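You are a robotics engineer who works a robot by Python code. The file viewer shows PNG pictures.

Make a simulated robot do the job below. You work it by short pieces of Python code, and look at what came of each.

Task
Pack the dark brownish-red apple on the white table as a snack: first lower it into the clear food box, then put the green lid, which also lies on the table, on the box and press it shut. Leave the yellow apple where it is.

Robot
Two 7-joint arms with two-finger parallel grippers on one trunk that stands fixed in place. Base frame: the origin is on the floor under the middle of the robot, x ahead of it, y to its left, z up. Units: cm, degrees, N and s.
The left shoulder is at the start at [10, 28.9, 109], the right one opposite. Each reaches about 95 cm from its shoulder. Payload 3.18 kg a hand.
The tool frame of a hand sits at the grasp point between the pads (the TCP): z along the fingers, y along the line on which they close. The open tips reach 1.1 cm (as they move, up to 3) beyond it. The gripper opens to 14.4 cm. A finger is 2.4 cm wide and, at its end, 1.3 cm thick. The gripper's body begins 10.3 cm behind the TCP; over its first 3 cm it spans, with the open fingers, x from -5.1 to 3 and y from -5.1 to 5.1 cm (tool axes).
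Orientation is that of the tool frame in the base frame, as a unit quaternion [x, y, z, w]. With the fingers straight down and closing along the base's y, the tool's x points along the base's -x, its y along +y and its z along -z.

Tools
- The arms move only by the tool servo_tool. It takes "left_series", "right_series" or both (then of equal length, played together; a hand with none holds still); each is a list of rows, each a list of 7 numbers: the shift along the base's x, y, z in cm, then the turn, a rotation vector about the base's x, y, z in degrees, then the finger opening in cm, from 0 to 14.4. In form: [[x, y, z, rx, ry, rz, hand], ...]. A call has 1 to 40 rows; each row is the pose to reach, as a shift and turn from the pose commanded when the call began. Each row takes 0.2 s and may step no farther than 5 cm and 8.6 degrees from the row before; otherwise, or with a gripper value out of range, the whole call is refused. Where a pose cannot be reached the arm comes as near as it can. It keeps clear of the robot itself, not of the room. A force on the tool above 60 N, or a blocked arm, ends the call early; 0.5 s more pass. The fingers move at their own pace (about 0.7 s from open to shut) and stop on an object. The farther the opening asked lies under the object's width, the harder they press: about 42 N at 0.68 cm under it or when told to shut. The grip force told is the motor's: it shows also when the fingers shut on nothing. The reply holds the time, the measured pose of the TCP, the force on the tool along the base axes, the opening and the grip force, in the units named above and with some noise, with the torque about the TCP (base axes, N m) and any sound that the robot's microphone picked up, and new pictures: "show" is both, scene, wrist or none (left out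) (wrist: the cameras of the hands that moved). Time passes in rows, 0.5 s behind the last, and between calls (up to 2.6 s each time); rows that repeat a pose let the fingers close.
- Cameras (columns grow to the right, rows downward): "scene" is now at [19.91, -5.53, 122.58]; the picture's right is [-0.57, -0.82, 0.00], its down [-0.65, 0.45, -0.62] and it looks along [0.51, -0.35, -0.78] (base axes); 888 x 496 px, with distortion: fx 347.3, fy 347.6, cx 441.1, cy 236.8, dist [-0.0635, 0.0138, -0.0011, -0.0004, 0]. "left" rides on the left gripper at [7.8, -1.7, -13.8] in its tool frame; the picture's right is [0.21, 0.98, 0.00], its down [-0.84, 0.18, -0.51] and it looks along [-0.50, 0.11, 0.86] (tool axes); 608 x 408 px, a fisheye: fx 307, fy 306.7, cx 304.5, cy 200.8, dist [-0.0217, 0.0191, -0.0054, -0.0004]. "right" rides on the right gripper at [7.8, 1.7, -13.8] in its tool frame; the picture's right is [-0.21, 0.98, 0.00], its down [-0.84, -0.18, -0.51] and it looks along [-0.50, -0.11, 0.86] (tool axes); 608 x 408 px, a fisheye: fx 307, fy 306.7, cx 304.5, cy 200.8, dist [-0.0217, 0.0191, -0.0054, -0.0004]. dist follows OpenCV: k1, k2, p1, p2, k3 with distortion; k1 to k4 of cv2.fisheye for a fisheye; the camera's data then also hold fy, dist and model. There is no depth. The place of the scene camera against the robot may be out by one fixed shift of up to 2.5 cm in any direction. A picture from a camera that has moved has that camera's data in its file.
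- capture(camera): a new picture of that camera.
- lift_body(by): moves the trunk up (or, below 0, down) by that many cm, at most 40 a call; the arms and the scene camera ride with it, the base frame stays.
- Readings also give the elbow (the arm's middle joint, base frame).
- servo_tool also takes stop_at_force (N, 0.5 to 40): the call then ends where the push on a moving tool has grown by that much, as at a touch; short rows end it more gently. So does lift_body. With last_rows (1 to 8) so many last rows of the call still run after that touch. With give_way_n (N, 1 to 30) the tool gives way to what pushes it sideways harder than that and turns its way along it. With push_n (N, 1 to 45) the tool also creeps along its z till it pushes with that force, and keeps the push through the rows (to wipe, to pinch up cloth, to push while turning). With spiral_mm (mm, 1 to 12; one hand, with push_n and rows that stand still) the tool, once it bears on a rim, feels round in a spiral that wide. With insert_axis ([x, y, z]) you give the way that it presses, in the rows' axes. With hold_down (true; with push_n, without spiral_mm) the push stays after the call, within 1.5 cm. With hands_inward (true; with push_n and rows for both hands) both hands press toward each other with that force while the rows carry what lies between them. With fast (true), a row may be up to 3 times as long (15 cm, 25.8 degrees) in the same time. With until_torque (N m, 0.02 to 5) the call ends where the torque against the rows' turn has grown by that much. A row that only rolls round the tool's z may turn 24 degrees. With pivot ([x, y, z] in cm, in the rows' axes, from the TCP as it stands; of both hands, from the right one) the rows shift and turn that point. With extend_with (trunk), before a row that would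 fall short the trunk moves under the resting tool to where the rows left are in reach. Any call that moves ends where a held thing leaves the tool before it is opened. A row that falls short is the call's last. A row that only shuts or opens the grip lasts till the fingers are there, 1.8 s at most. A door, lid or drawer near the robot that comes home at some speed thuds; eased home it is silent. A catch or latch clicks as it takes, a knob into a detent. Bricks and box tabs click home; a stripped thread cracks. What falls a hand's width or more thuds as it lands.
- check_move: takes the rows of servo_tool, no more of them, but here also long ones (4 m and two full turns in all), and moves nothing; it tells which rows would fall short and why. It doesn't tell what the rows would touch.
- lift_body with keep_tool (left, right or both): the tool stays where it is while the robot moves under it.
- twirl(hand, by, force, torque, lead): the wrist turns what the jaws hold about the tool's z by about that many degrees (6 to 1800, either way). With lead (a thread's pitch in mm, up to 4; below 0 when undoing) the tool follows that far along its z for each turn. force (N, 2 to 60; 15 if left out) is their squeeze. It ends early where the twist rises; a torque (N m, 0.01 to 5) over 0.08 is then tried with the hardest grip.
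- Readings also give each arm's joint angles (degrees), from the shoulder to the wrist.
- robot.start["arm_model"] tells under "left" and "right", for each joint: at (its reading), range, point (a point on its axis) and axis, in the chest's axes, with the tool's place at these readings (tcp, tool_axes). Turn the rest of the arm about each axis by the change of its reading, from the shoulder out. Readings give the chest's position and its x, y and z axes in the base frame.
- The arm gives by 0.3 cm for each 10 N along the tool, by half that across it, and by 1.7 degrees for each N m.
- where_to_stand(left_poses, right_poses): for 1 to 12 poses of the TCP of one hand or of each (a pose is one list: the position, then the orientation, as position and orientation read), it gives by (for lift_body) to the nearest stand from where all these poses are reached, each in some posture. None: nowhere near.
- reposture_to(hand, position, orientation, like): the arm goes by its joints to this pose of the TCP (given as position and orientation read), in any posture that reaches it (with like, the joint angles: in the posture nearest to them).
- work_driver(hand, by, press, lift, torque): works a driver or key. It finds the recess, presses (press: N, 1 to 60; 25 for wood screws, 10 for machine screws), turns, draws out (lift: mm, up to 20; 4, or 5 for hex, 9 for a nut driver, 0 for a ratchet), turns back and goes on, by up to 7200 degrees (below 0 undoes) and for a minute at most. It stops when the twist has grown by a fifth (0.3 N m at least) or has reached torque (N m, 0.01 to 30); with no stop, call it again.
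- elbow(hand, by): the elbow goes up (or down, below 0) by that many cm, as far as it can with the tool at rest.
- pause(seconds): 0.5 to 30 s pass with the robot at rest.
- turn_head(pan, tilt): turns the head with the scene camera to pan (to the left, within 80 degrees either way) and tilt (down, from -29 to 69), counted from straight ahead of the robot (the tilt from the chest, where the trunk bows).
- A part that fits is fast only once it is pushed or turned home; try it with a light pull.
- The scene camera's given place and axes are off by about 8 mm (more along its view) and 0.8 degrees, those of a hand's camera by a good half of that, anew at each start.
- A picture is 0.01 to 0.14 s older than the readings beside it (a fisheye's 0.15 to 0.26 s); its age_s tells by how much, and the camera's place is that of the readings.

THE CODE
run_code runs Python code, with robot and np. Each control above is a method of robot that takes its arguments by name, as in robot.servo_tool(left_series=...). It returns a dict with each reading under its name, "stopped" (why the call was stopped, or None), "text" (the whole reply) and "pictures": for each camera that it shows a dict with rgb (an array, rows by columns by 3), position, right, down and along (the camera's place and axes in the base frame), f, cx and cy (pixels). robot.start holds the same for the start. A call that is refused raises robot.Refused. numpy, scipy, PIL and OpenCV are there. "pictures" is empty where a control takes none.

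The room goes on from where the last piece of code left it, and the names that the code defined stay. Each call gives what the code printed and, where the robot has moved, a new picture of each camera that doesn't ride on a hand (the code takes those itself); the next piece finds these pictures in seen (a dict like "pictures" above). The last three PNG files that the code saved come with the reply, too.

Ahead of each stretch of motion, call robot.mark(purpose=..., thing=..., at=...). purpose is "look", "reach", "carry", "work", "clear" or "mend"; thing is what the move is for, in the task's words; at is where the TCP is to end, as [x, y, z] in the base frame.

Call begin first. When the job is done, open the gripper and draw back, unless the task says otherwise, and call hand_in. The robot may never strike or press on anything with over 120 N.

Request:
begin()

```text
The code runs in /workdir/runs/start0.
clock: 0.0
left_position: [49.02, -7.2, 95.99]
left_orientation: [-0.001, 1.0, -0.001, -0.001]
left_wrist_force: [0.0, 1.0, 0.4]
left_ft_torque: [0.0, -0.01, 0.01]
left_opening: 14.41
left_finger_force: 0.1
left_joint angles: [122.2, 0.7, -91.2, 88.6, -106.7, 108.9, -127.3]
left_elbow: [44.51, 25.99, 120.42]
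right_position: [38.9, -56.37, 106.07]
right_orientation: [0.0, 1.0, -0.001, 0.001]
right_wrist_force: [-0.3, -0.2, -0.2]
right_ft_torque: [0.03, 0.03, -0.02]
right_opening: 14.39
right_finger_force: 0.2
right_joint angles: [112.6, -7.1, 60.6, 109.1, 5.0, 154.1, 6.0]
right_elbow: [45.7, -27.04, 116.07]
trunk travel left (down, up): [-17.4, 19.5]
chest position: [8.05, -0.04, 109.66]
chest axes: [[0.9706, 0.0004, -0.2406], [-0.0004, 1.0, 0.0], [0.2406, 0.0001, 0.9706]]
head pan, tilt: [-34.7, 51.7]
at 0 s; pictures: scene
```

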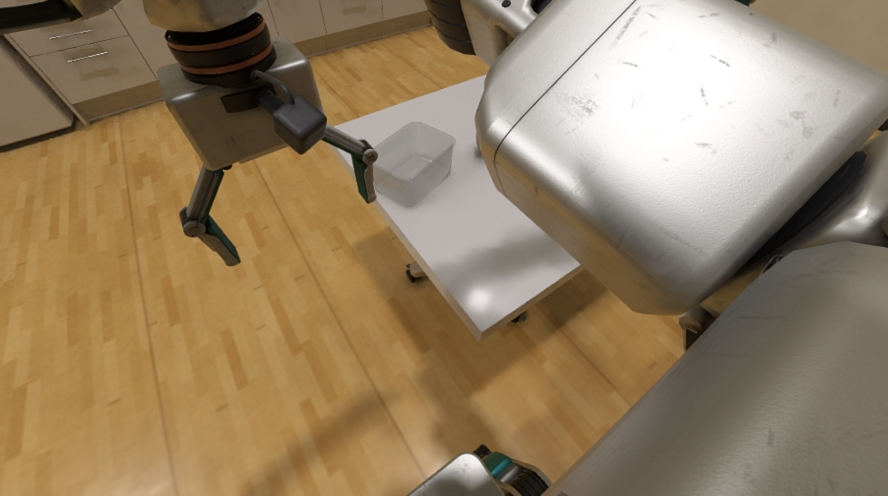

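```python
from PIL import Image
import json
print({k:v for k,v in robot.start.items() if k not in ('pictures','text')})
def save(p,name,scale=1):
    im=Image.fromarray(p['rgb'])
    if scale!=1: im=im.resize((int(im.width*scale),int(im.height*scale)),Image.LANCZOS)
    im.save(name)
P={}
for c in ['left','right']:
    r=robot.capture(camera=c)
    print(r.keys())
    p=r['pictures'][c]
    P[c+'0']=p
    print({k:v for k,v in p.items() if k!='rgb'})
    save(p,c+'0.png',2)
P['scene0']=robot.start['pictures']['scene']
print({k:v for k,v in P['scene0'].items() if k!='rgb'})
```

```text
{'stopped': None, 'clock': 0.0, 'left_position': [49.02, -7.2, 95.99], 'left_orientation': [-0.001, 1.0, -0.001, -0.001], 'left_wrist_force': [0.0, 1.0, 0.4], 'left_ft_torque': [0.0, -0.01, 0.01], 'left_opening': 14.41, 'left_finger_force': 0.1, 'left_joint angles': [122.2, 0.7, -91.2, 88.6, -106.7, 108.9, -127.3], 'left_elbow': [44.51, 25.99, 120.42], 'right_position': [38.9, -56.37, 106.07], 'right_orientation': [0.0, 1.0, -0.001, 0.001], 'right_wrist_force': [-0.3, -0.2, -0.2], 'right_ft_torque': [0.03, 0.03, -0.02], 'right_opening': 14.39, 'right_finger_force': 0.2, 'right_joint angles': [112.6, -7.1, 60.6, 109.1, 5.0, 154.1, 6.0], 'right_elbow': [45.7, -27.04, 116.07], 'trunk travel left (down, up)': [-17.4, 19.5], 'chest position': [8.05, -0.04, 109.66], 'chest axes': [[0.9706, 0.0004, -0.2406], [-0.0004, 1.0, 0.0], [0.2406, 0.0001, 0.9706]], 'head pan, tilt': [-34.7, 51.7], 'arm_model': {'left': {'at': [122.22, 0.7, -91.16, 88.58, -106.66, 108.88, -127.32], 'range': [[-66.0, 170.0], [-23.0, 147.0], [-147.0, 147.0], [2.0, 144.0], [-164.0, 164.0], [-164.0, 164.0], [-172.0, 172.0]], 'point': [[2.0, 21.56, 0.0], [2.0, 28.86, 0.0], [11.24, 28.99, 5.82], [32.86, 26.17, 19.37], [35.96, 15.55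, 21.07], [36.92, -7.28, 21.13], [38.24, -7.28, 15.79]], 'axis': [[0.0, -1.0, 0.0], [-0.5331, 0.0, 0.846], [-0.846, -0.0122, -0.5331], [0.5328, 0.0202, -0.846], [-0.042, 0.9991, -0.0026], [0.5478, 0.5253, 0.6511], [-0.2405, 0.0, 0.9706]], 'slides': [False, False, False, False, False, False, False], 'tcp': [42.95, -7.28, -3.24], 'tool_axes': [[-0.9706, -0.0005, -0.2405], [-0.0005, 1.0, -0.0001], [0.2405, 0.0, -0.9706]]}, 'right': {'at': [112.58, -7.15, 60.65, 109.13, 5.0, 154.06, 6.04], 'range': [[-66.0, 170.0], [-23.0, 147.0], [-147.0, 147.0], [2.0, 144.0], [-164.0, 164.0], [-164.0, 164.0], [-172.0, 172.0]], 'point': [[2.0, -21.56, 0.0], [2.0, -28.86, 0.0], [12.01, -27.5, 4.16], [35.08, -27.03, 15.41], [33.57, -36.78, 20.72], [24.81, -56.38, 28.54], [26.13, -56.38, 23.2]], 'axis': [[0.0, -1.0, 0.0], [0.3839, 0.0, -0.9234], [0.9162, 0.1244, 0.3809], [0.3909, -0.4863, -0.7815], [-0.3834, -0.8579, 0.3421], [0.2086, -0.8611, -0.4636], [0.2402, 0.0, -0.9707]], 'slides': [False, False, False, False, False, False, False], 'tcp': [30.84, -56.38, 4.17], 'tool_axes': [[-0.9707, -0.0001, -0.2402], [-0.0001, 1.0, 0.0], [0.2402, 0.0, -0.9707]]}}}
dict_keys(['stopped', 'text', 'taken', 'pictures'])
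{'position': array([ 40.99,  -9.01, 109.85]), 'right': array([-0.2108,  0.9776, -0.0015]), 'down': array([0.8424, 0.1824, 0.507 ]), 'along': array([ 0.4959,  0.1057, -0.8619]), 'f': 307.0, 'cx': 304.5, 'cy': 200.8, 'fy': 306.7, 'dist': array([-0.0217,  0.0191, -0.0054, -0.0004]), 'model': 'fisheye', 'age_s': 0.21}
dict_keys(['stopped', 'text', 'taken', 'pictures'])
{'position': array([ 31.15, -54.69, 120.07]), 'right': array([0.2085, 0.978 , 0.001 ]), 'down': array([ 0.8424, -0.1802,  0.5078]), 'along': array([ 0.4969, -0.105 , -0.8615]), 'f': 307.0, 'cx': 304.5, 'cy': 200.8, 'fy': 306.7, 'dist': array([-0.0217,  0.0191, -0.0054, -0.0004]), 'model': 'fisheye', 'age_s': 0.234}
{'position': array([ 19.91,  -5.53, 122.58]), 'right': array([-0.5684, -0.8228,  0.    ]), 'down': array([-0.6455,  0.4459, -0.6201]), 'along': array([ 0.5102, -0.3524, -0.7846]), 'f': 347.3, 'cx': 441.1, 'cy': 236.8, 'fy': 347.6, 'dist': array([-0.0635,  0.0138, -0.0011, -0.0004,  0.    ]), 'model': 'radial', 'age_s': 0.133}
at 0 s; pictures: left0.png, right0.png
```

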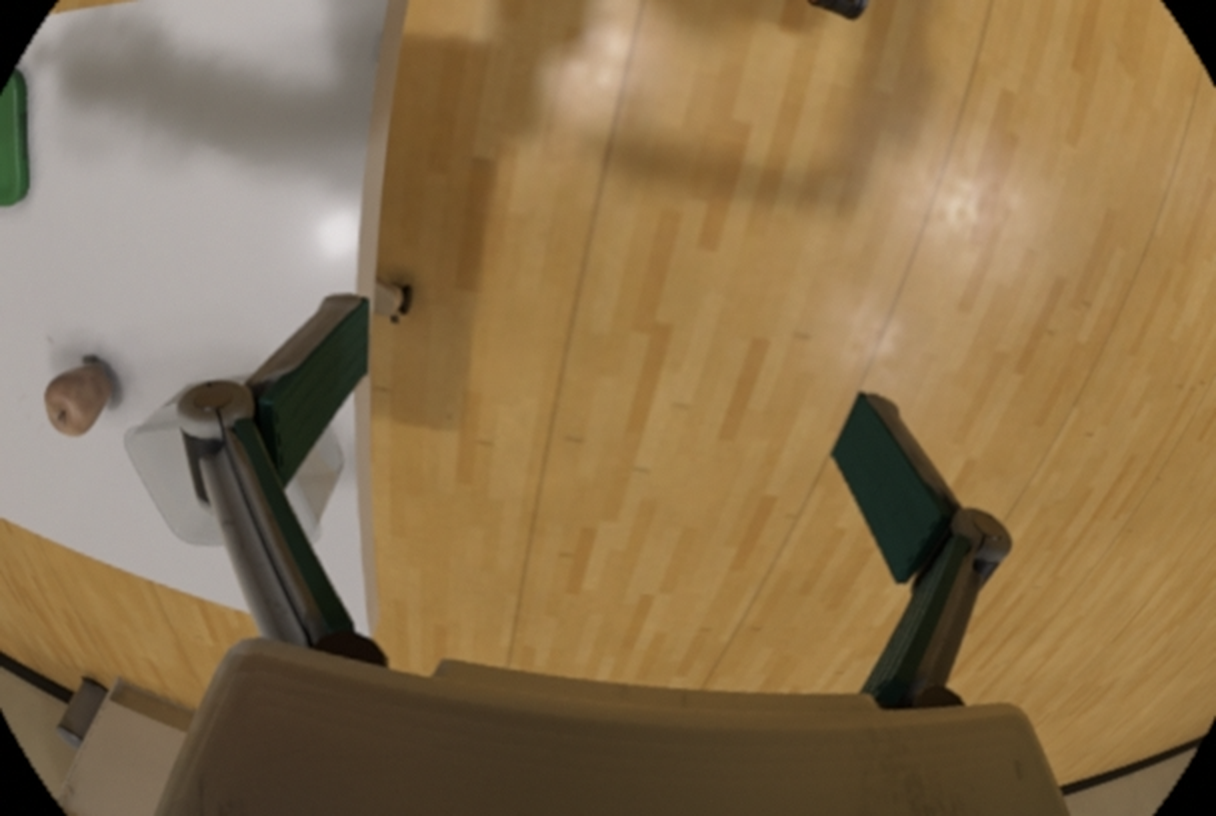

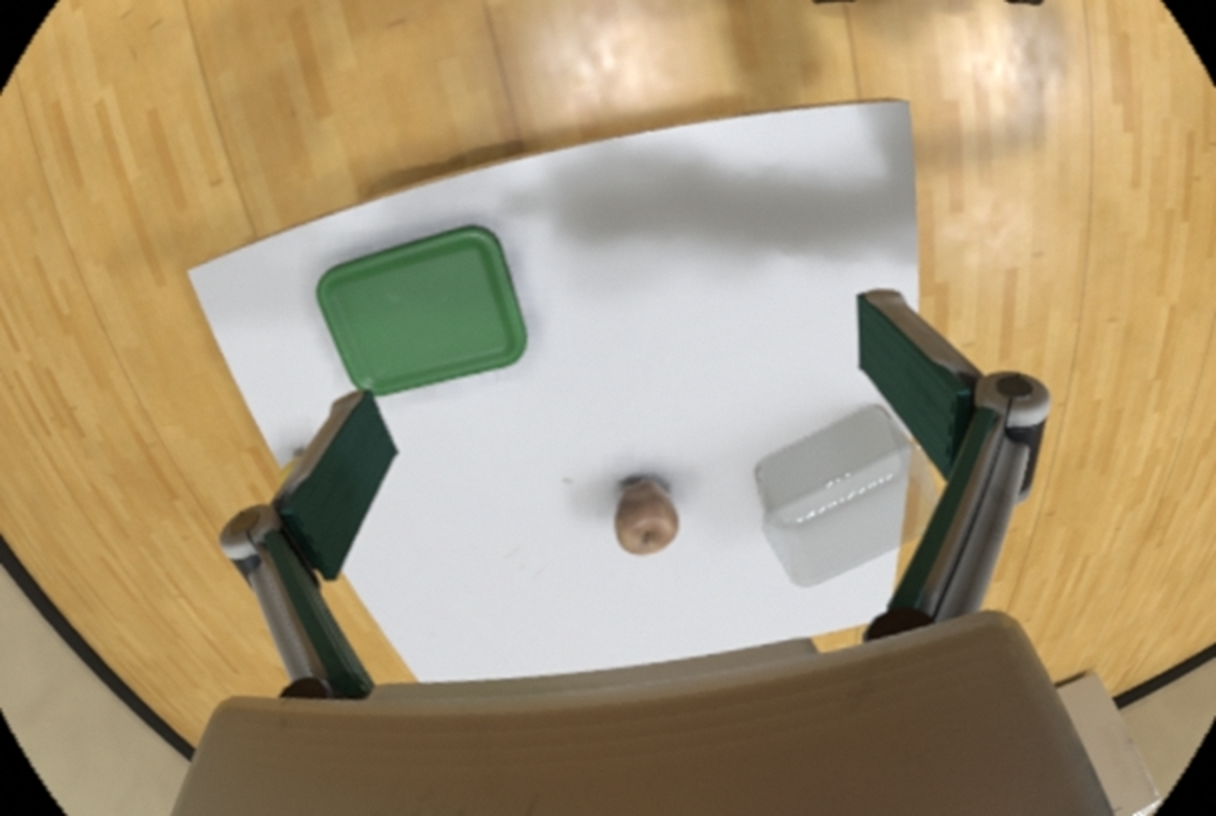

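```python
import cv2
from scipy.spatial.transform import Rotation as Rot
def Kof(p): return np.array([[p['f'],0,p['cx']],[0,p.get('fy',p['f']),p['cy']],[0,0,1.]])
def Rof(p):
    R=np.stack([p['right'],p['down'],p['along']],1)
    u,s,vt=np.linalg.svd(R); return u@vt
def rays(p,uv):
    uv=np.array(uv,float).reshape(-1,1,2)
    if p['model']=='fisheye':
        n=cv2.fisheye.undistortPoints(uv,Kof(p),np.array(p['dist'],float))
    else:
        n=cv2.undistortPoints(uv,Kof(p),np.array(p['dist'],float))
    n=n.reshape(-1,2); d=np.c_[n,np.ones(len(n))]@Rof(p).T
    return d/np.linalg.norm(d,axis=1,keepdims=True)
def onz(p,uv,z):
    d=rays(p,uv); o=np.array(p['position']); return o+d*((z-o[2])/d[:,2:3])
def proj(p,X):
    X=np.array(X,float).reshape(-1,3); c=(X-np.array(p['position']))@Rof(p)
    if p['model']=='fisheye':
        r=np.hypot(c[:,0],c[:,1]); th=np.arctan2(r,c[:,2]); k=p['dist']
        td=th*(1+k[0]*th**2+k[1]*th**4+k[2]*th**6+k[3]*th**8)
        s=td/np.maximum(r,1e-9)
        return np.c_[p['f']*c[:,0]*s+p['cx'],p['fy']*c[:,1]*s+p['cy']]
    uv,_=cv2.projectPoints(c,np.zeros(3),np.zeros(3),Kof(p),np.array(p['dist'],float))
    return uv.reshape(-1,2)
def tri(obs):
    A=np.zeros((3,3));b=np.zeros(3);L=[]
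    for p,uv in obs:
        d=rays(p,uv)[0];o=np.array(p['position']);M=np.eye(3)-np.outer(d,d);A+=M;b+=M@o;L.append((M,o))
    X=np.linalg.solve(A,b); return X,[round(float(np.linalg.norm(M@(X-o))),2) for M,o in L]
from PIL import ImageDraw
def crop(p,box,name,s=6,pts=None,grid=10,gain=None):
    rgb=p['rgb']
    x0,y0,x1,y1=box
    a=rgb[y0:y1,x0:x1].astype(float)
    if gain: a=np.clip((a-gain[0])/(gain[1]-gain[0])*255,0,255)
    im=Image.fromarray(a.astype(np.uint8)).resize(((x1-x0)*s,(y1-y0)*s),Image.BICUBIC)
    d=ImageDraw.Draw(im)
    if grid:
        for x in range((x0//grid+1)*grid,x1,grid):
            X=(x-x0+.5)*s; d.line([X,0,X,8],fill='red'); d.text((X+2,8),str(x),fill='red')
        for y in range((y0//grid+1)*grid,y1,grid):
            Y=(y-y0+.5)*s; d.line([0,Y,8,Y],fill='red'); d.text((10,Y-5),str(y),fill='red')
    if pts is not None:
        for col,pp in pts:
            for u,v in pp:
                X=(u-x0+.5)*s;Y=(v-y0+.5)*s; d.ellipse([X-1,Y-1,X+1,Y+1],fill=col)
    im.save(name)
crop(P['right0'],(290,185,490,315),'a.png',6)
crop(P['left0'],(0,160,200,290),'b.png',6)
crop(P['scene0'],(330,95,510,225),'c.png',6)
```

```text
at 0 s; pictures: a.png, b.png, c.png
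```

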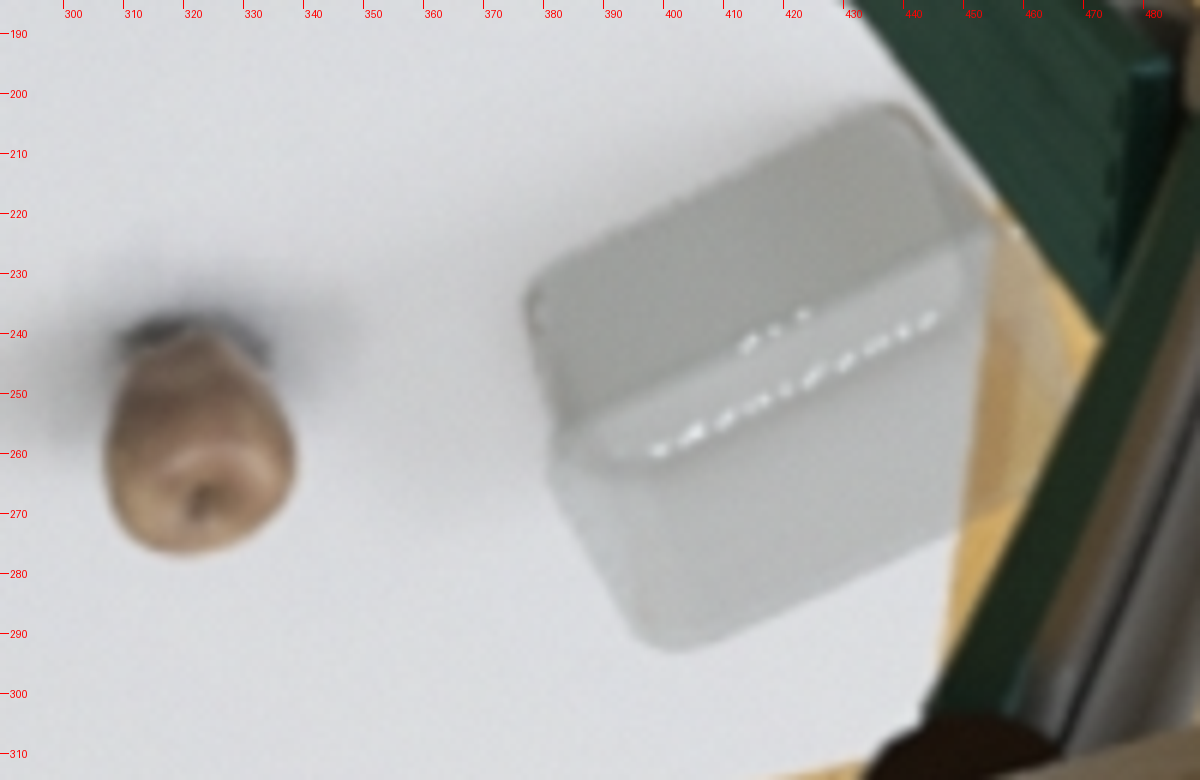

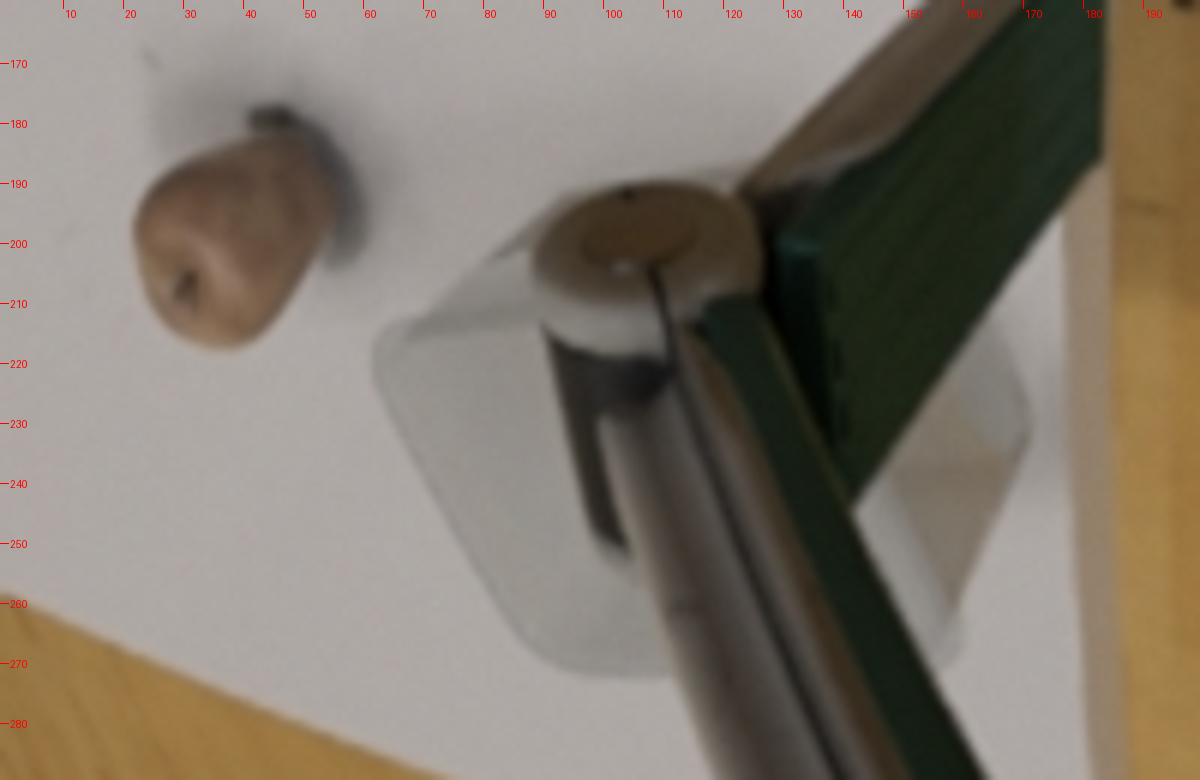

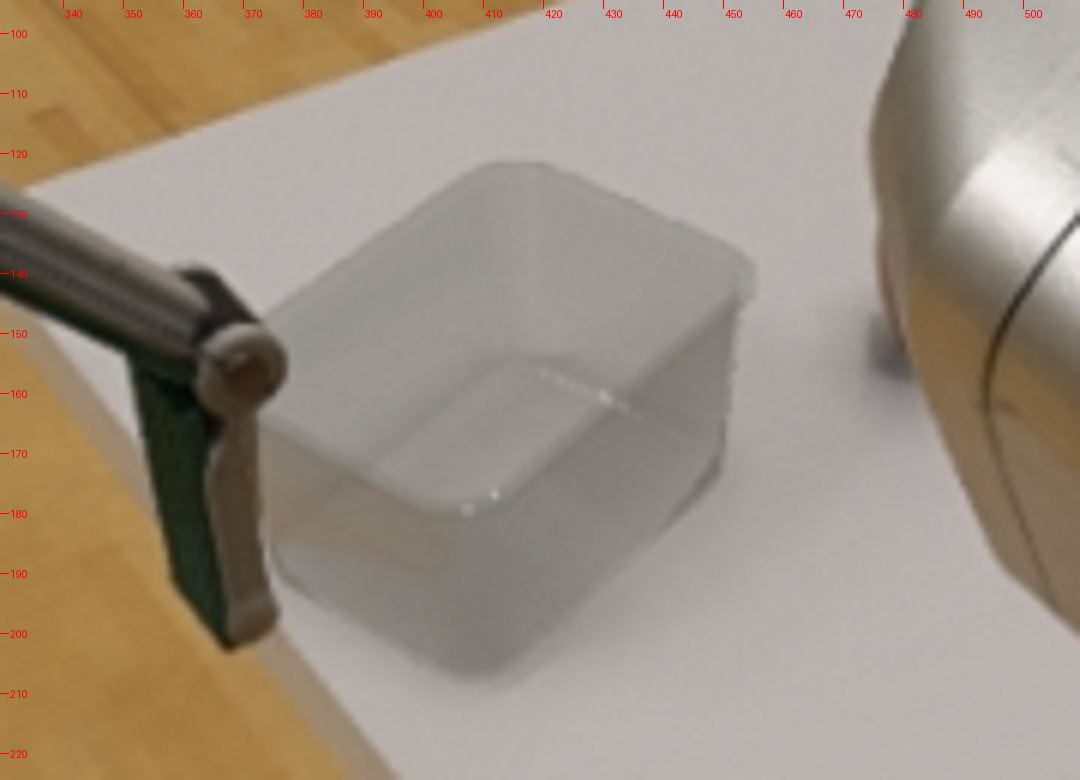

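```python
L,Rr,S=P['left0'],P['right0'],P['scene0']
print('stem',tri([(Rr,(322.8,268)),(L,(30.3,207))]))
print('speck',tri([(Rr,(284,240)),(L,(24.5,169))]))
print('corner',tri([(Rr,(454,50)),(S,(481,333))]))
crop(P['right0'],(120,95,290,250),'a.png',6)
crop(P['left0'],(0,0,220,130),'b.png',5)
save(S,'c.png',1.6)
```

```text
stem (array([ 76.85903898, -60.30884391,  71.15295137]), [0.07, 0.07])
speck (array([ 72.72167596, -68.33672472,  64.0451661 ]), [0.03, 0.03])
corner (array([ 36.85948819, -25.93500275,  62.07687138]), [0.22, 0.22])
at 0 s; pictures: a.png, b.png, c.png
```

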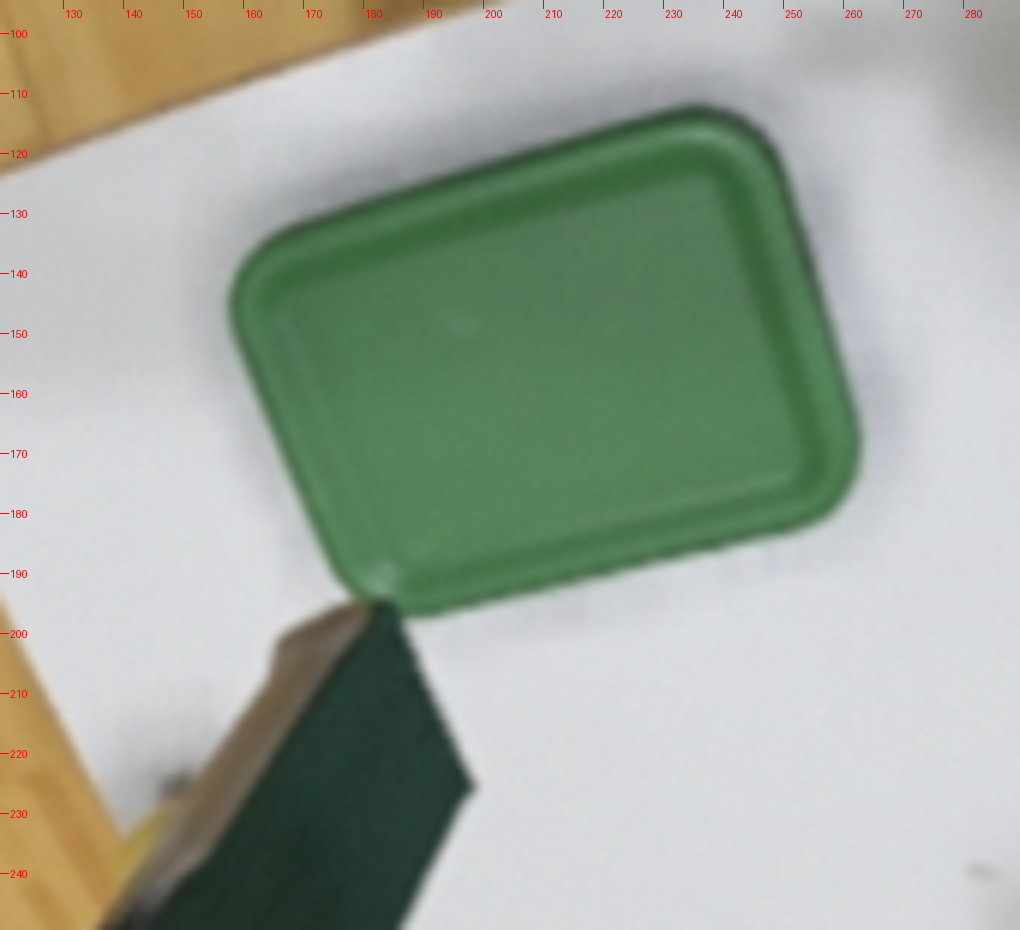

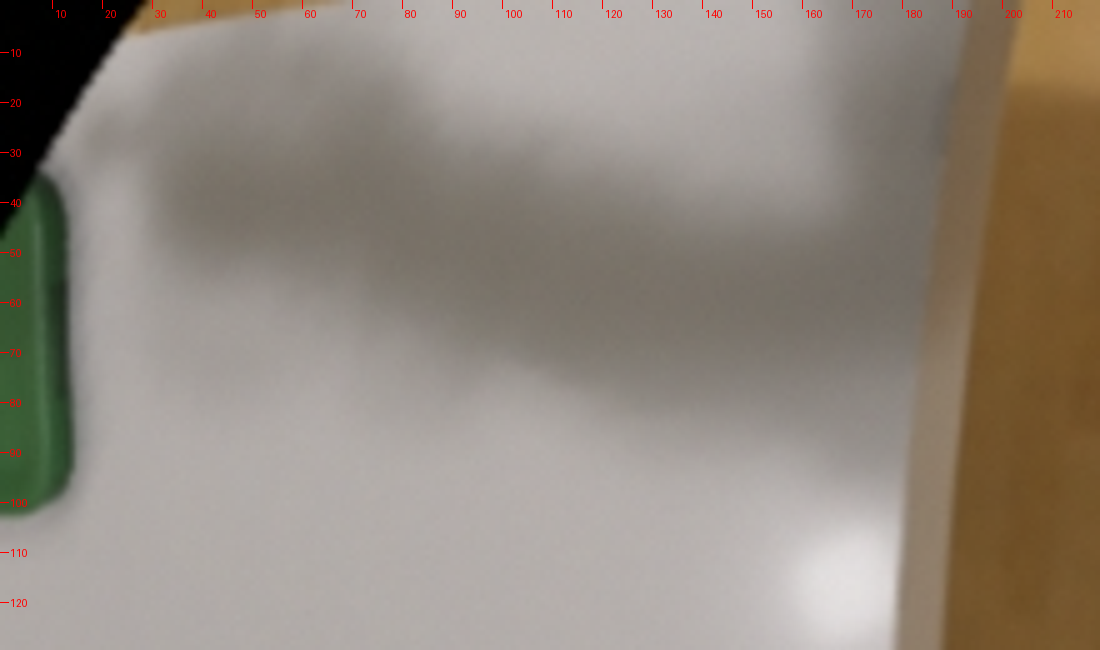

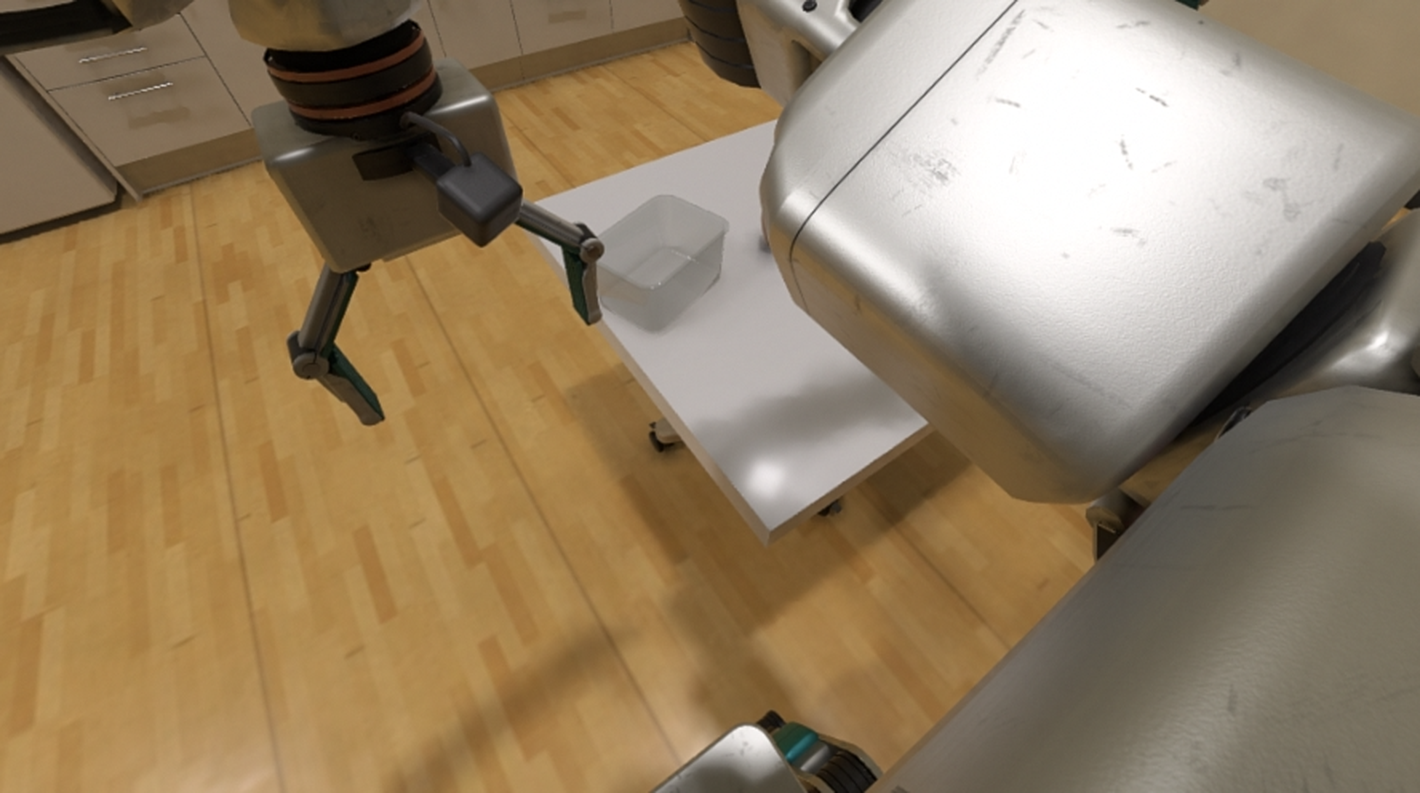

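```python
def ortho(p,z,xr,yr,s=10,gain=None,grid=5):
    # image: up = +x, left = +y
    xs=np.arange(xr[1],xr[0],-1/s); ys=np.arange(yr[1],yr[0],-1/s)
    X,Y=np.meshgrid(xs,ys,indexing='ij')
    uv=proj(p,np.c_[X.ravel(),Y.ravel(),np.full(X.size,z)]).astype(np.float32).reshape(X.shape+(2,))
    a=cv2.remap(p['rgb'],uv[...,0],uv[...,1],cv2.INTER_CUBIC)
    if gain: a=np.clip((a.astype(float)-gain[0])/(gain[1]-gain[0])*255,0,255).astype(np.uint8)
    im=Image.fromarray(a); d=ImageDraw.Draw(im)
    if grid:
      for x in range(int(np.ceil(xr[0]/grid))*grid,int(xr[1])+1,grid):
        v=(xr[1]-x)*s; d.text((2,v),str(x),fill='red')
        for y in range(int(np.ceil(yr[0]/grid))*grid,int(yr[1])+1,grid):
            u=(yr[1]-y)*s; d.ellipse([u-1,v-1,u+1,v+1],fill='red')
      for y in range(int(np.ceil(yr[0]/grid))*grid,int(yr[1])+1,grid):
        d.text(((yr[1]-y)*s,2),str(y),fill='red')
    return im
ortho(Rr,64,(30,110),(-125,-20),10).save('a.png')
ortho(Rr,65.5,(35,65),(-95,-62),28).save('b.png')
ims=[ortho(p,73,(60,92),(-55,-23),15) for p in (Rr,L,S)]
W=Image.new('RGB',(sum(i.width for i in ims),ims[0].height))
for k,i in enumerate(ims): W.paste(i,(k*i.width,0))
W.save('c.png')
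```

```text
at 0 s; pictures: a.png, b.png, c.png
```

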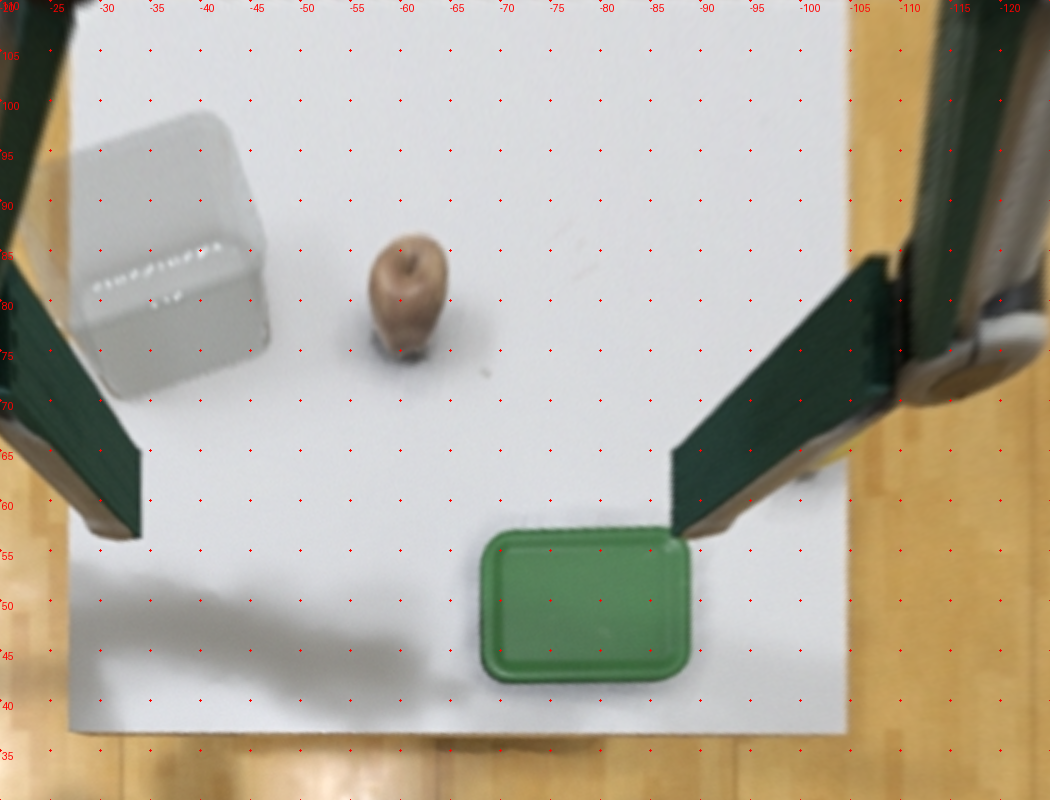

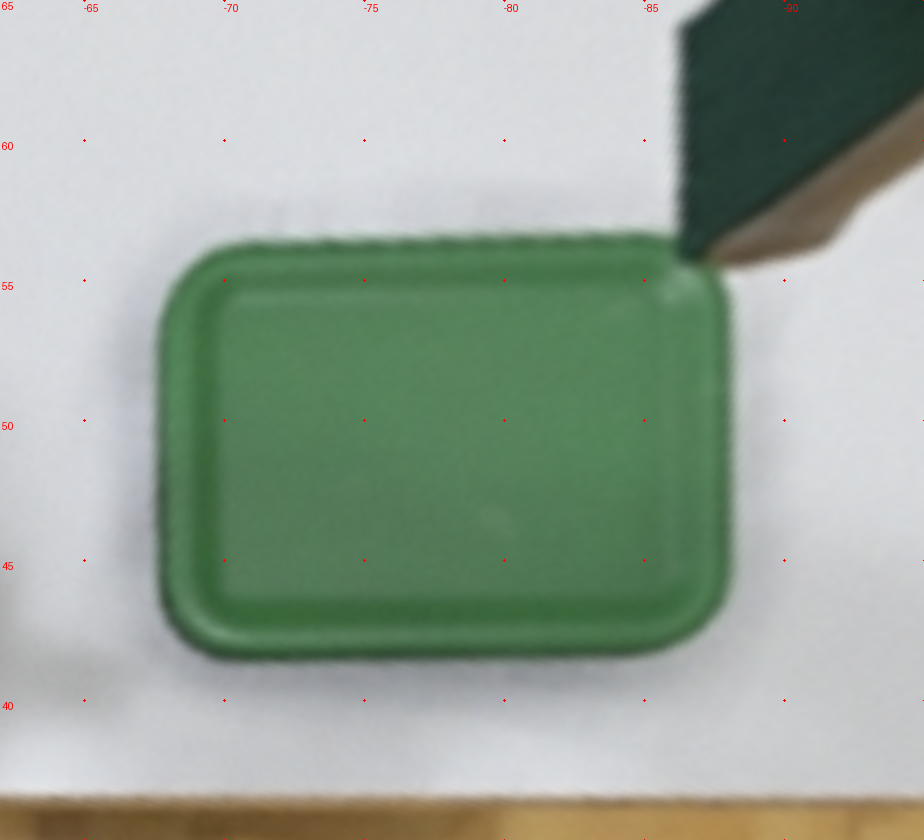

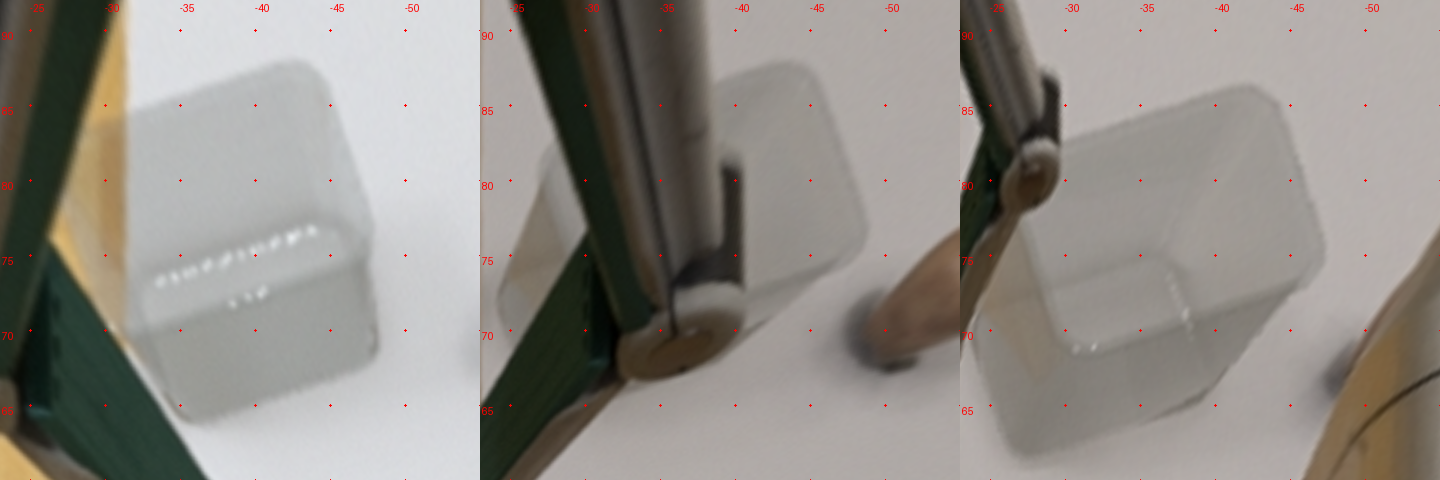

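```python
Rdown=Rot.from_quat([0,1,0,0])
def ori(yaw=0,tilt=0,tdir=None):
    # yaw about z; tilt: fingers lean outward toward azimuth tdir
    if tdir is None: tdir=yaw
    ax=np.array([np.sin(np.radians(tdir)),-np.cos(np.radians(tdir)),0])
    return Rot.from_rotvec(ax*np.radians(tilt))*Rot.from_euler('z',yaw,degrees=True)*Rdown
print(ori(0,20).as_matrix().round(2))
def pose(p,R): return [float(v) for v in p]+[float(v) for v in R.as_quat()]
for t in (0,10,20,30):
    r=robot.where_to_stand(right_poses=[pose((77,-60.3,68),ori(0,t,-20)),pose((77,-60.3,84),ori(0,t,-20)),pose((78,-37,68),ori(18,t,0))])
    print(t,r['text'])
cur=np.array(robot.start['right_position']);Rc=Rot.from_quat(robot.start['right_orientation'])
def row(p,R,h,cur,Rc): return [float(v) for v in np.r_[np.array(p)-cur,np.degrees((R*Rc.inv()).as_rotvec()),h]]
for t in (0,10,20,30):
    r=robot.check_move(right_series=[row((77,-60.3,80),ori(0,t,-20),10,cur,Rc),row((77,-60.3,68),ori(0,t,-20),10,cur,Rc),row((78,-37,82),ori(18,t,0),10,cur,Rc),row((78,-37,68),ori(18,t,0),10,cur,Rc)])
    print(t,r['text'])
```

```text
[[-0.94  0.    0.34]
 [ 0.    1.    0.  ]
 [-0.34  0.   -0.94]]
0 by: None
10 by: -10.0
20 by: -10.0
30 by: -10.0
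0 right hand would fall short: row 1, 2, 3 (row 1: the arm is stretched; short by 4.9 cm and 0.0 degrees; another posture of the arm reaches the last pose; with extend_with the robot looks for a place from which the rows are in reach)
10 right hand would fall short: row 2 (row 2: the arm is stretched; short by 7.0 cm and 0.0 degrees; another posture of the arm reaches the last pose; with extend_with the robot looks for a place from which the rows are in reach)
20 right hand would fall short: row 3 (row 3: the arm would meet the robot's body; short by 11.3 cm and 8.0 degrees; another posture of the arm reaches the last pose; with extend_with the robot looks for a place from which the rows are in reach)
30 right hand would fall short: row 3, 4 (row 3: the arm would meet the robot's body; short by 20.6 cm and 14.0 degrees; another posture of the arm reaches the last pose; with extend_with the robot looks for a place from which the rows are in reach)
at 0 s; pictures: scene
```

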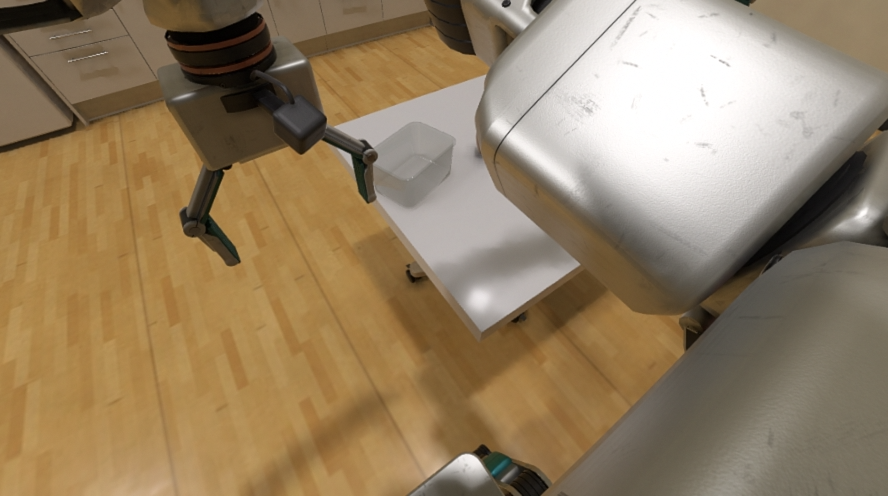

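```python
for z in (68,75,85):
  for x in (76,78,80,82,84,86):
    r=robot.where_to_stand(right_poses=[pose((x,-37,z),ori(18))])
    print((x,z),r['text'],end=' | ')
  print()
for t in (3,5,8,10,15):
    print(t,robot.where_to_stand(right_poses=[pose((77,-60.3,68),ori(0,t,-25))])['text'])
print(robot.where_to_stand(right_poses=[pose((49,-78,66),ori(90))])['text'])
for t in (0,20,40,60,80):
    print('left',t,robot.where_to_stand(left_poses=[pose((75,-29,75),ori(-40,t))])['text'])
AM=robot.start['arm_model']
def fk(hand,q,chestp,chestA):
    m=AM[hand]; T=np.eye(4); pts=[]
    for i in range(7):
        a=np.array(m['axis'][i]);a=a/np.linalg.norm(a);p=np.array(m['point'][i])
        pts.append(T[:3,:3]@p+T[:3,3])
        R=Rot.from_rotvec(a*np.radians(q[i]-m['at'][i])).as_matrix()
        Ti=np.eye(4);Ti[:3,:3]=R;Ti[:3,3]=p-R@p;T=T@Ti
    C=np.array(chestA).T;cp=np.array(chestp)
    tcp=C@(T[:3,:3]@np.array(m['tcp'])+T[:3,3])+cp
    Rt=C@T[:3,:3]@np.array(m['tool_axes']).T
    return tcp,Rt,np.array(pts)@C.T+cp
s=robot.start
print(fk('right',s['right_joint angles'],s['chest position'],s['chest axes']))
```

```text
(76, 68) by: -10.0 | (78, 68) by: -10.0 | (80, 68) by: -10.0 | (82, 68) by: -10.0 | (84, 68) by: None | (86, 68) by: None | 
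(76, 75) by: -10.0 | (78, 75) by: -10.0 | (80, 75) by: -10.0 | (82, 75) by: -10.0 | (84, 75) by: None | (86, 75) by: None | 
(76, 85) by: -10.0 | (78, 85) by: -10.0 | (80, 85) by: -10.0 | (82, 85) by: None | (84, 85) by: None | (86, 85) by: None | 
3 by: None
5 by: -10.0
8 by: -10.0
10 by: -10.0
15 by: -10.0
by: -10.0
left 0 by: None
left 20 by: None
left 40 by: None
left 60 by: None
left 80 by: -10.0
(array([ 39.00881258, -56.44056577, 106.32518709]), array([[-9.99953588e-01, -2.99134354e-04,  3.91384173e-04],
       [-3.14653451e-04,  9.99999769e-01, -7.62080048e-04],
       [-3.91154068e-04, -7.37361244e-04, -9.99953259e-01]]), array([[  9.999824  , -21.5992    , 109.1788    ],
       [ 10.002744  , -28.8992    , 109.1788    ],
       [ 20.71940555, -27.54423995, 110.81200903],
       [ 45.81571694, -27.08491905, 116.19175988],
       [ 45.62514729, -36.83033613, 121.71695286],
       [ 38.99933968, -56.42143423, 131.42952031],
       [ 39.00014863, -56.42562567, 125.92892478]]))
at 0 s; pictures: scene
```

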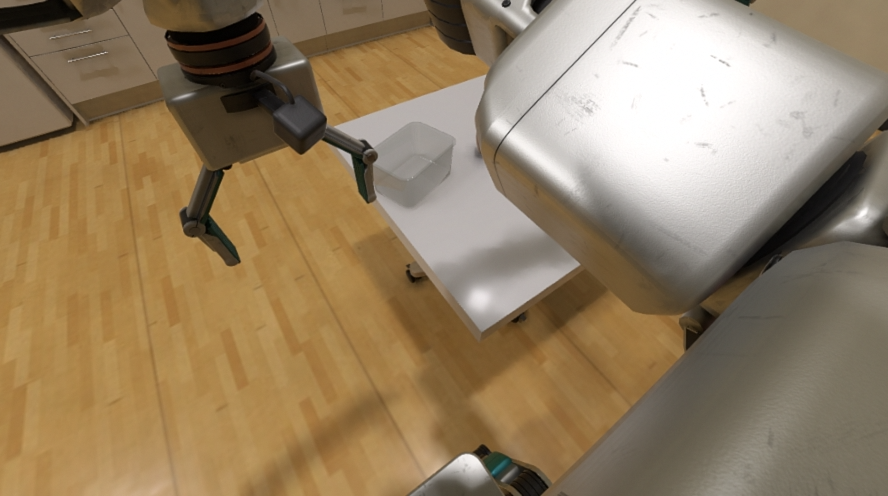

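```python
def cap(c,n=4):
    ps=[robot.capture(camera=c)['pictures'][c] for _ in range(n)]
    p=dict(ps[-1]); p['rgb']=np.mean([q['rgb'].astype(float) for q in ps],0).round().astype(np.uint8)
    for k in ('position','right','down','along'): p[k]=np.mean([q[k] for q in ps],0)
    return p
for c in ('left','right','scene'): P[c+'0']=cap(c)
robot.mark(purpose='reach',thing='dark brownish-red apple',at=[38.9,-56.4,94])
r=robot.lift_body(by=-12)
print(r['text']); last=r
for c in ('left','right','scene'): P[c+'1']=cap(c)
save(P['right1'],'a.png',2);save(P['left1'],'b.png',2)
```

```text
clock: 2.2
left_position: [48.96, -7.17, 84.07]
left_orientation: [-0.001, 1.0, -0.001, 0.0]
left_wrist_force: [0.3, -1.0, -1.1]
left_ft_torque: [-0.04, 0.0, 0.03]
left_opening: 14.41
left_finger_force: 0.0
left_joint angles: [152.9, 1.0, -90.6, 101.0, -99.3, 103.2, -113.2]
left_elbow: [51.44, 26.32, 110.89]
right_position: [41.85, -56.2, 86.82]
right_orientation: [0.0, 0.991, -0.002, -0.134]
right_wrist_force: [-0.9, 0.5, 0.3]
right_ft_torque: [0.01, 0.01, -0.01]
right_opening: 14.39
right_finger_force: 0.1
right_joint angles: [121.3, -4.7, 57.3, 113.4, -0.7, 158.1, -4.9]
right_elbow: [54.41, -28.59, 92.75]
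trunk travel left (down, up): [-5.4, 31.5]
chest position: [16.27, -0.07, 97.31]
chest axes: [[0.7736, 0.0, -0.6337], [0.0, 1.0, 0.0], [0.6337, 0.0, 0.7736]]
head pan, tilt: [-34.7, 51.7]
the right hand was carried 2.8 cm aside
at 2 s; pictures: scene, a.png, b.png
```

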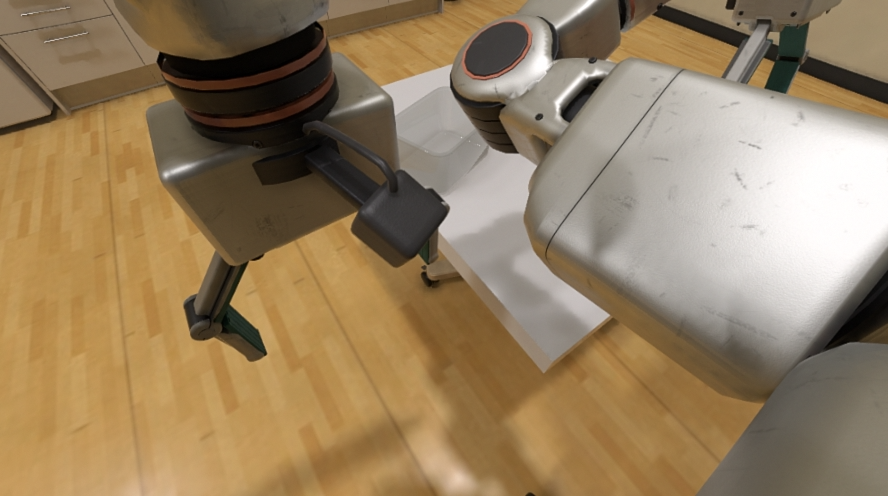

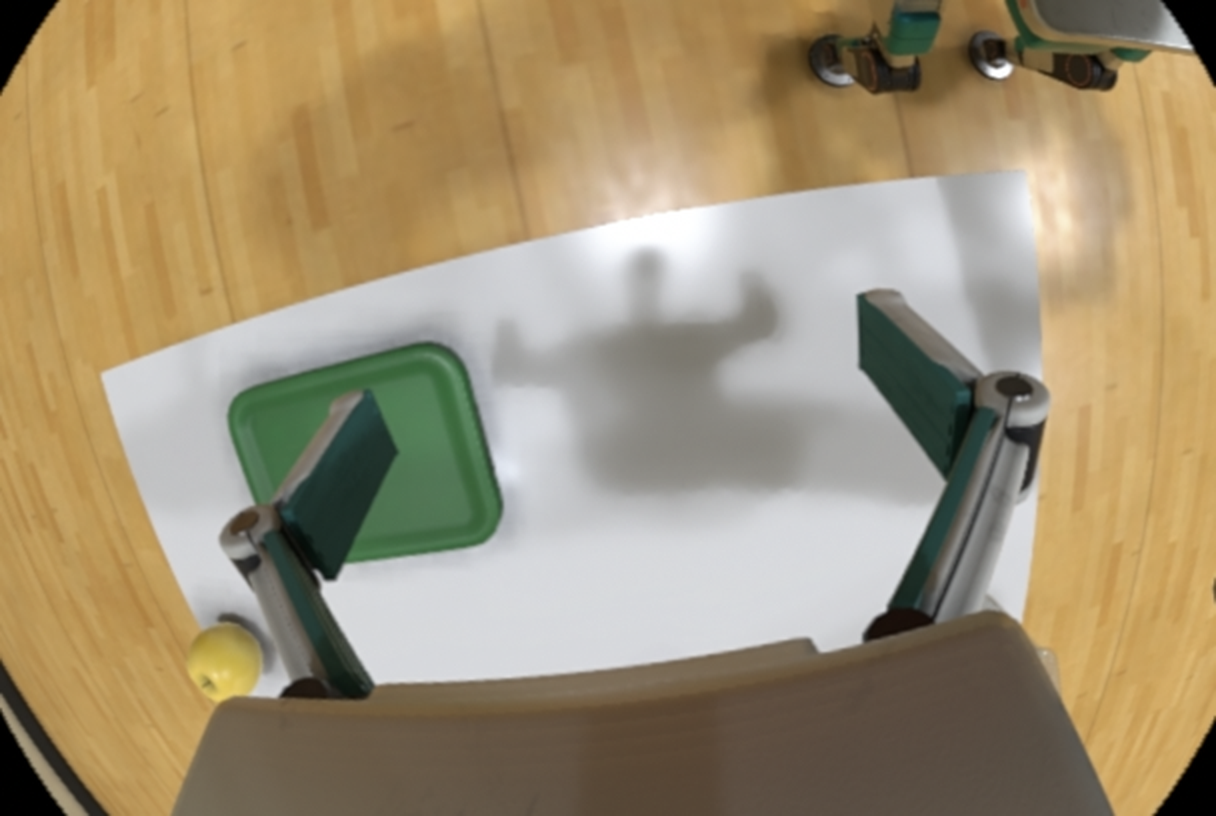

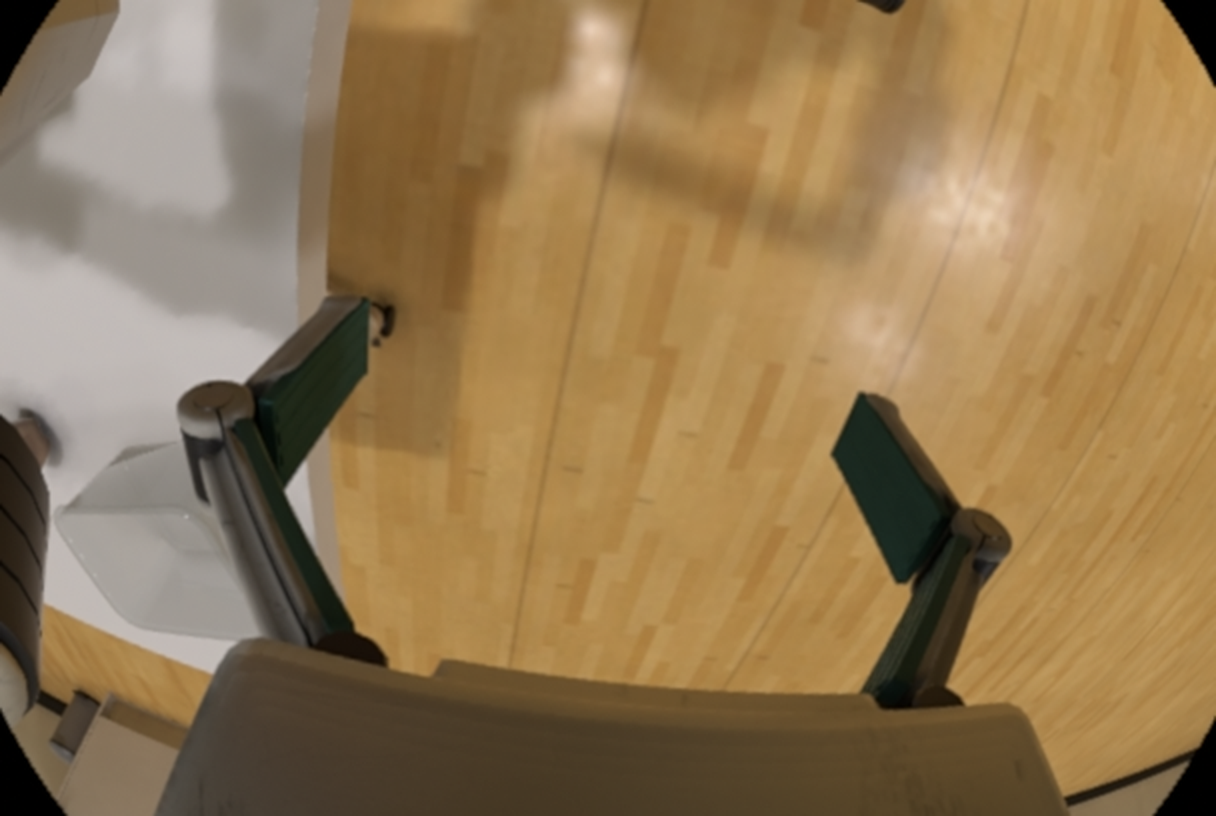

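```python
from scipy.spatial.transform import Slerp
def state(r,h='right'): return np.array(r[h+'_position']),Rot.from_quat(r[h+'_orientation']),r[h+'_opening']
def path(p0,R0,h0,wps,step=3.5,rstep=7.0,smooth=True,minrows=2,ease=True):
    """wps: list of (p,R,h); rows through them with rounded corners and eased ends"""
    ps=[np.array(p0,float)]+[np.array(w[0],float) for w in wps]; Rs=[R0]+[w[1] for w in wps]; hs=[h0]+[w[2] for w in wps]
    d=[max(np.linalg.norm(ps[i+1]-ps[i])/step,np.degrees((Rs[i+1]*Rs[i].inv()).magnitude())/rstep,1e-3) for i in range(len(wps))]
    s=np.r_[0,np.cumsum(d)]; sl=Slerp(s,Rot.concatenate(Rs)); ps=np.array(ps)
    n=max(minrows,int(np.ceil(s[-1]+(2 if ease else 0))))
    v=np.ones(n)
    if ease and n>=4: v[0]=v[-1]=1/3; v[1]=v[-2]=2/3
    t=np.minimum(np.cumsum(v)/v.sum()*s[-1],s[-1]); rows=[]
    for ti in t:
        w=min(1.0,ti,s[-1]-ti) if smooth else 0
        tt=np.clip(ti+np.linspace(-w,w,7),0,s[-1])
        p=np.array([np.interp(tt,s,ps[:,k]).mean() for k in range(3)])
        R=sl(tt).mean()
        rows.append(row(p,R,float(np.clip(np.interp(ti,s,hs),0,14.4)),ps[0],R0))
    return rows
cur,Rc,hc=state(last)
Ra=ori(0,8,0)
za=Ra.as_matrix()[:,2]
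pa=np.array([77,-60.3,68.5])
Rb=ori(18,8,18)
rows=path(cur,Rc,14.4,[(pa-za*13,Ra,10.5)])
print(len(rows),robot.check_move(right_series=rows)['text'])
rows2=rows+[row(pa,Ra,10,cur,Rc),row(pa+[0,0,13],Ra,10,cur,Rc),row((78,-37,81.5),Rb,10,cur,Rc),row((78,-37,68.5),Rb,10,cur,Rc)]
print(robot.check_move(right_series=rows2)['text'])
for (a,b) in [((454,50),(512,85)),((94,135.5),(50.5,187))]:
    print(tri([(P['right0'],a),(P['right1'],b)]))
crop(P['right1'],(100,160,270,300),'a.png',7)
ortho(P['right1'],65.5,(35,65),(-95,-62),28).save('b.png')
```

```text
12 right hand would fall short: row 2, 3, 4, 5, 6, 7, 8, 9, 10, 11, 12 (row 2: the arm would meet the robot's body; short by 2.1 cm and 1.0 degrees; another posture of the arm reaches the last pose; with extend_with the robot looks for a place from which the rows are in reach)
right hand would fall short: row 2, 3, 4, 5, 6, 7, 8, 9, 10, 11, 12, 13, 14, 15, 16 (row 2: the arm would meet the robot's body; short by 2.1 cm and 1.0 degrees; another posture of the arm reaches the last pose; with extend_with the robot looks for a place from which the rows are in reach)
(array([ 36.86739501, -26.6864297 ,  63.64394345]), [0.06, 0.06])
(array([  36.80970065, -104.85969377,   63.40523336]), [0.08, 0.08])
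at 2 s; pictures: scene, a.png, b.png
```

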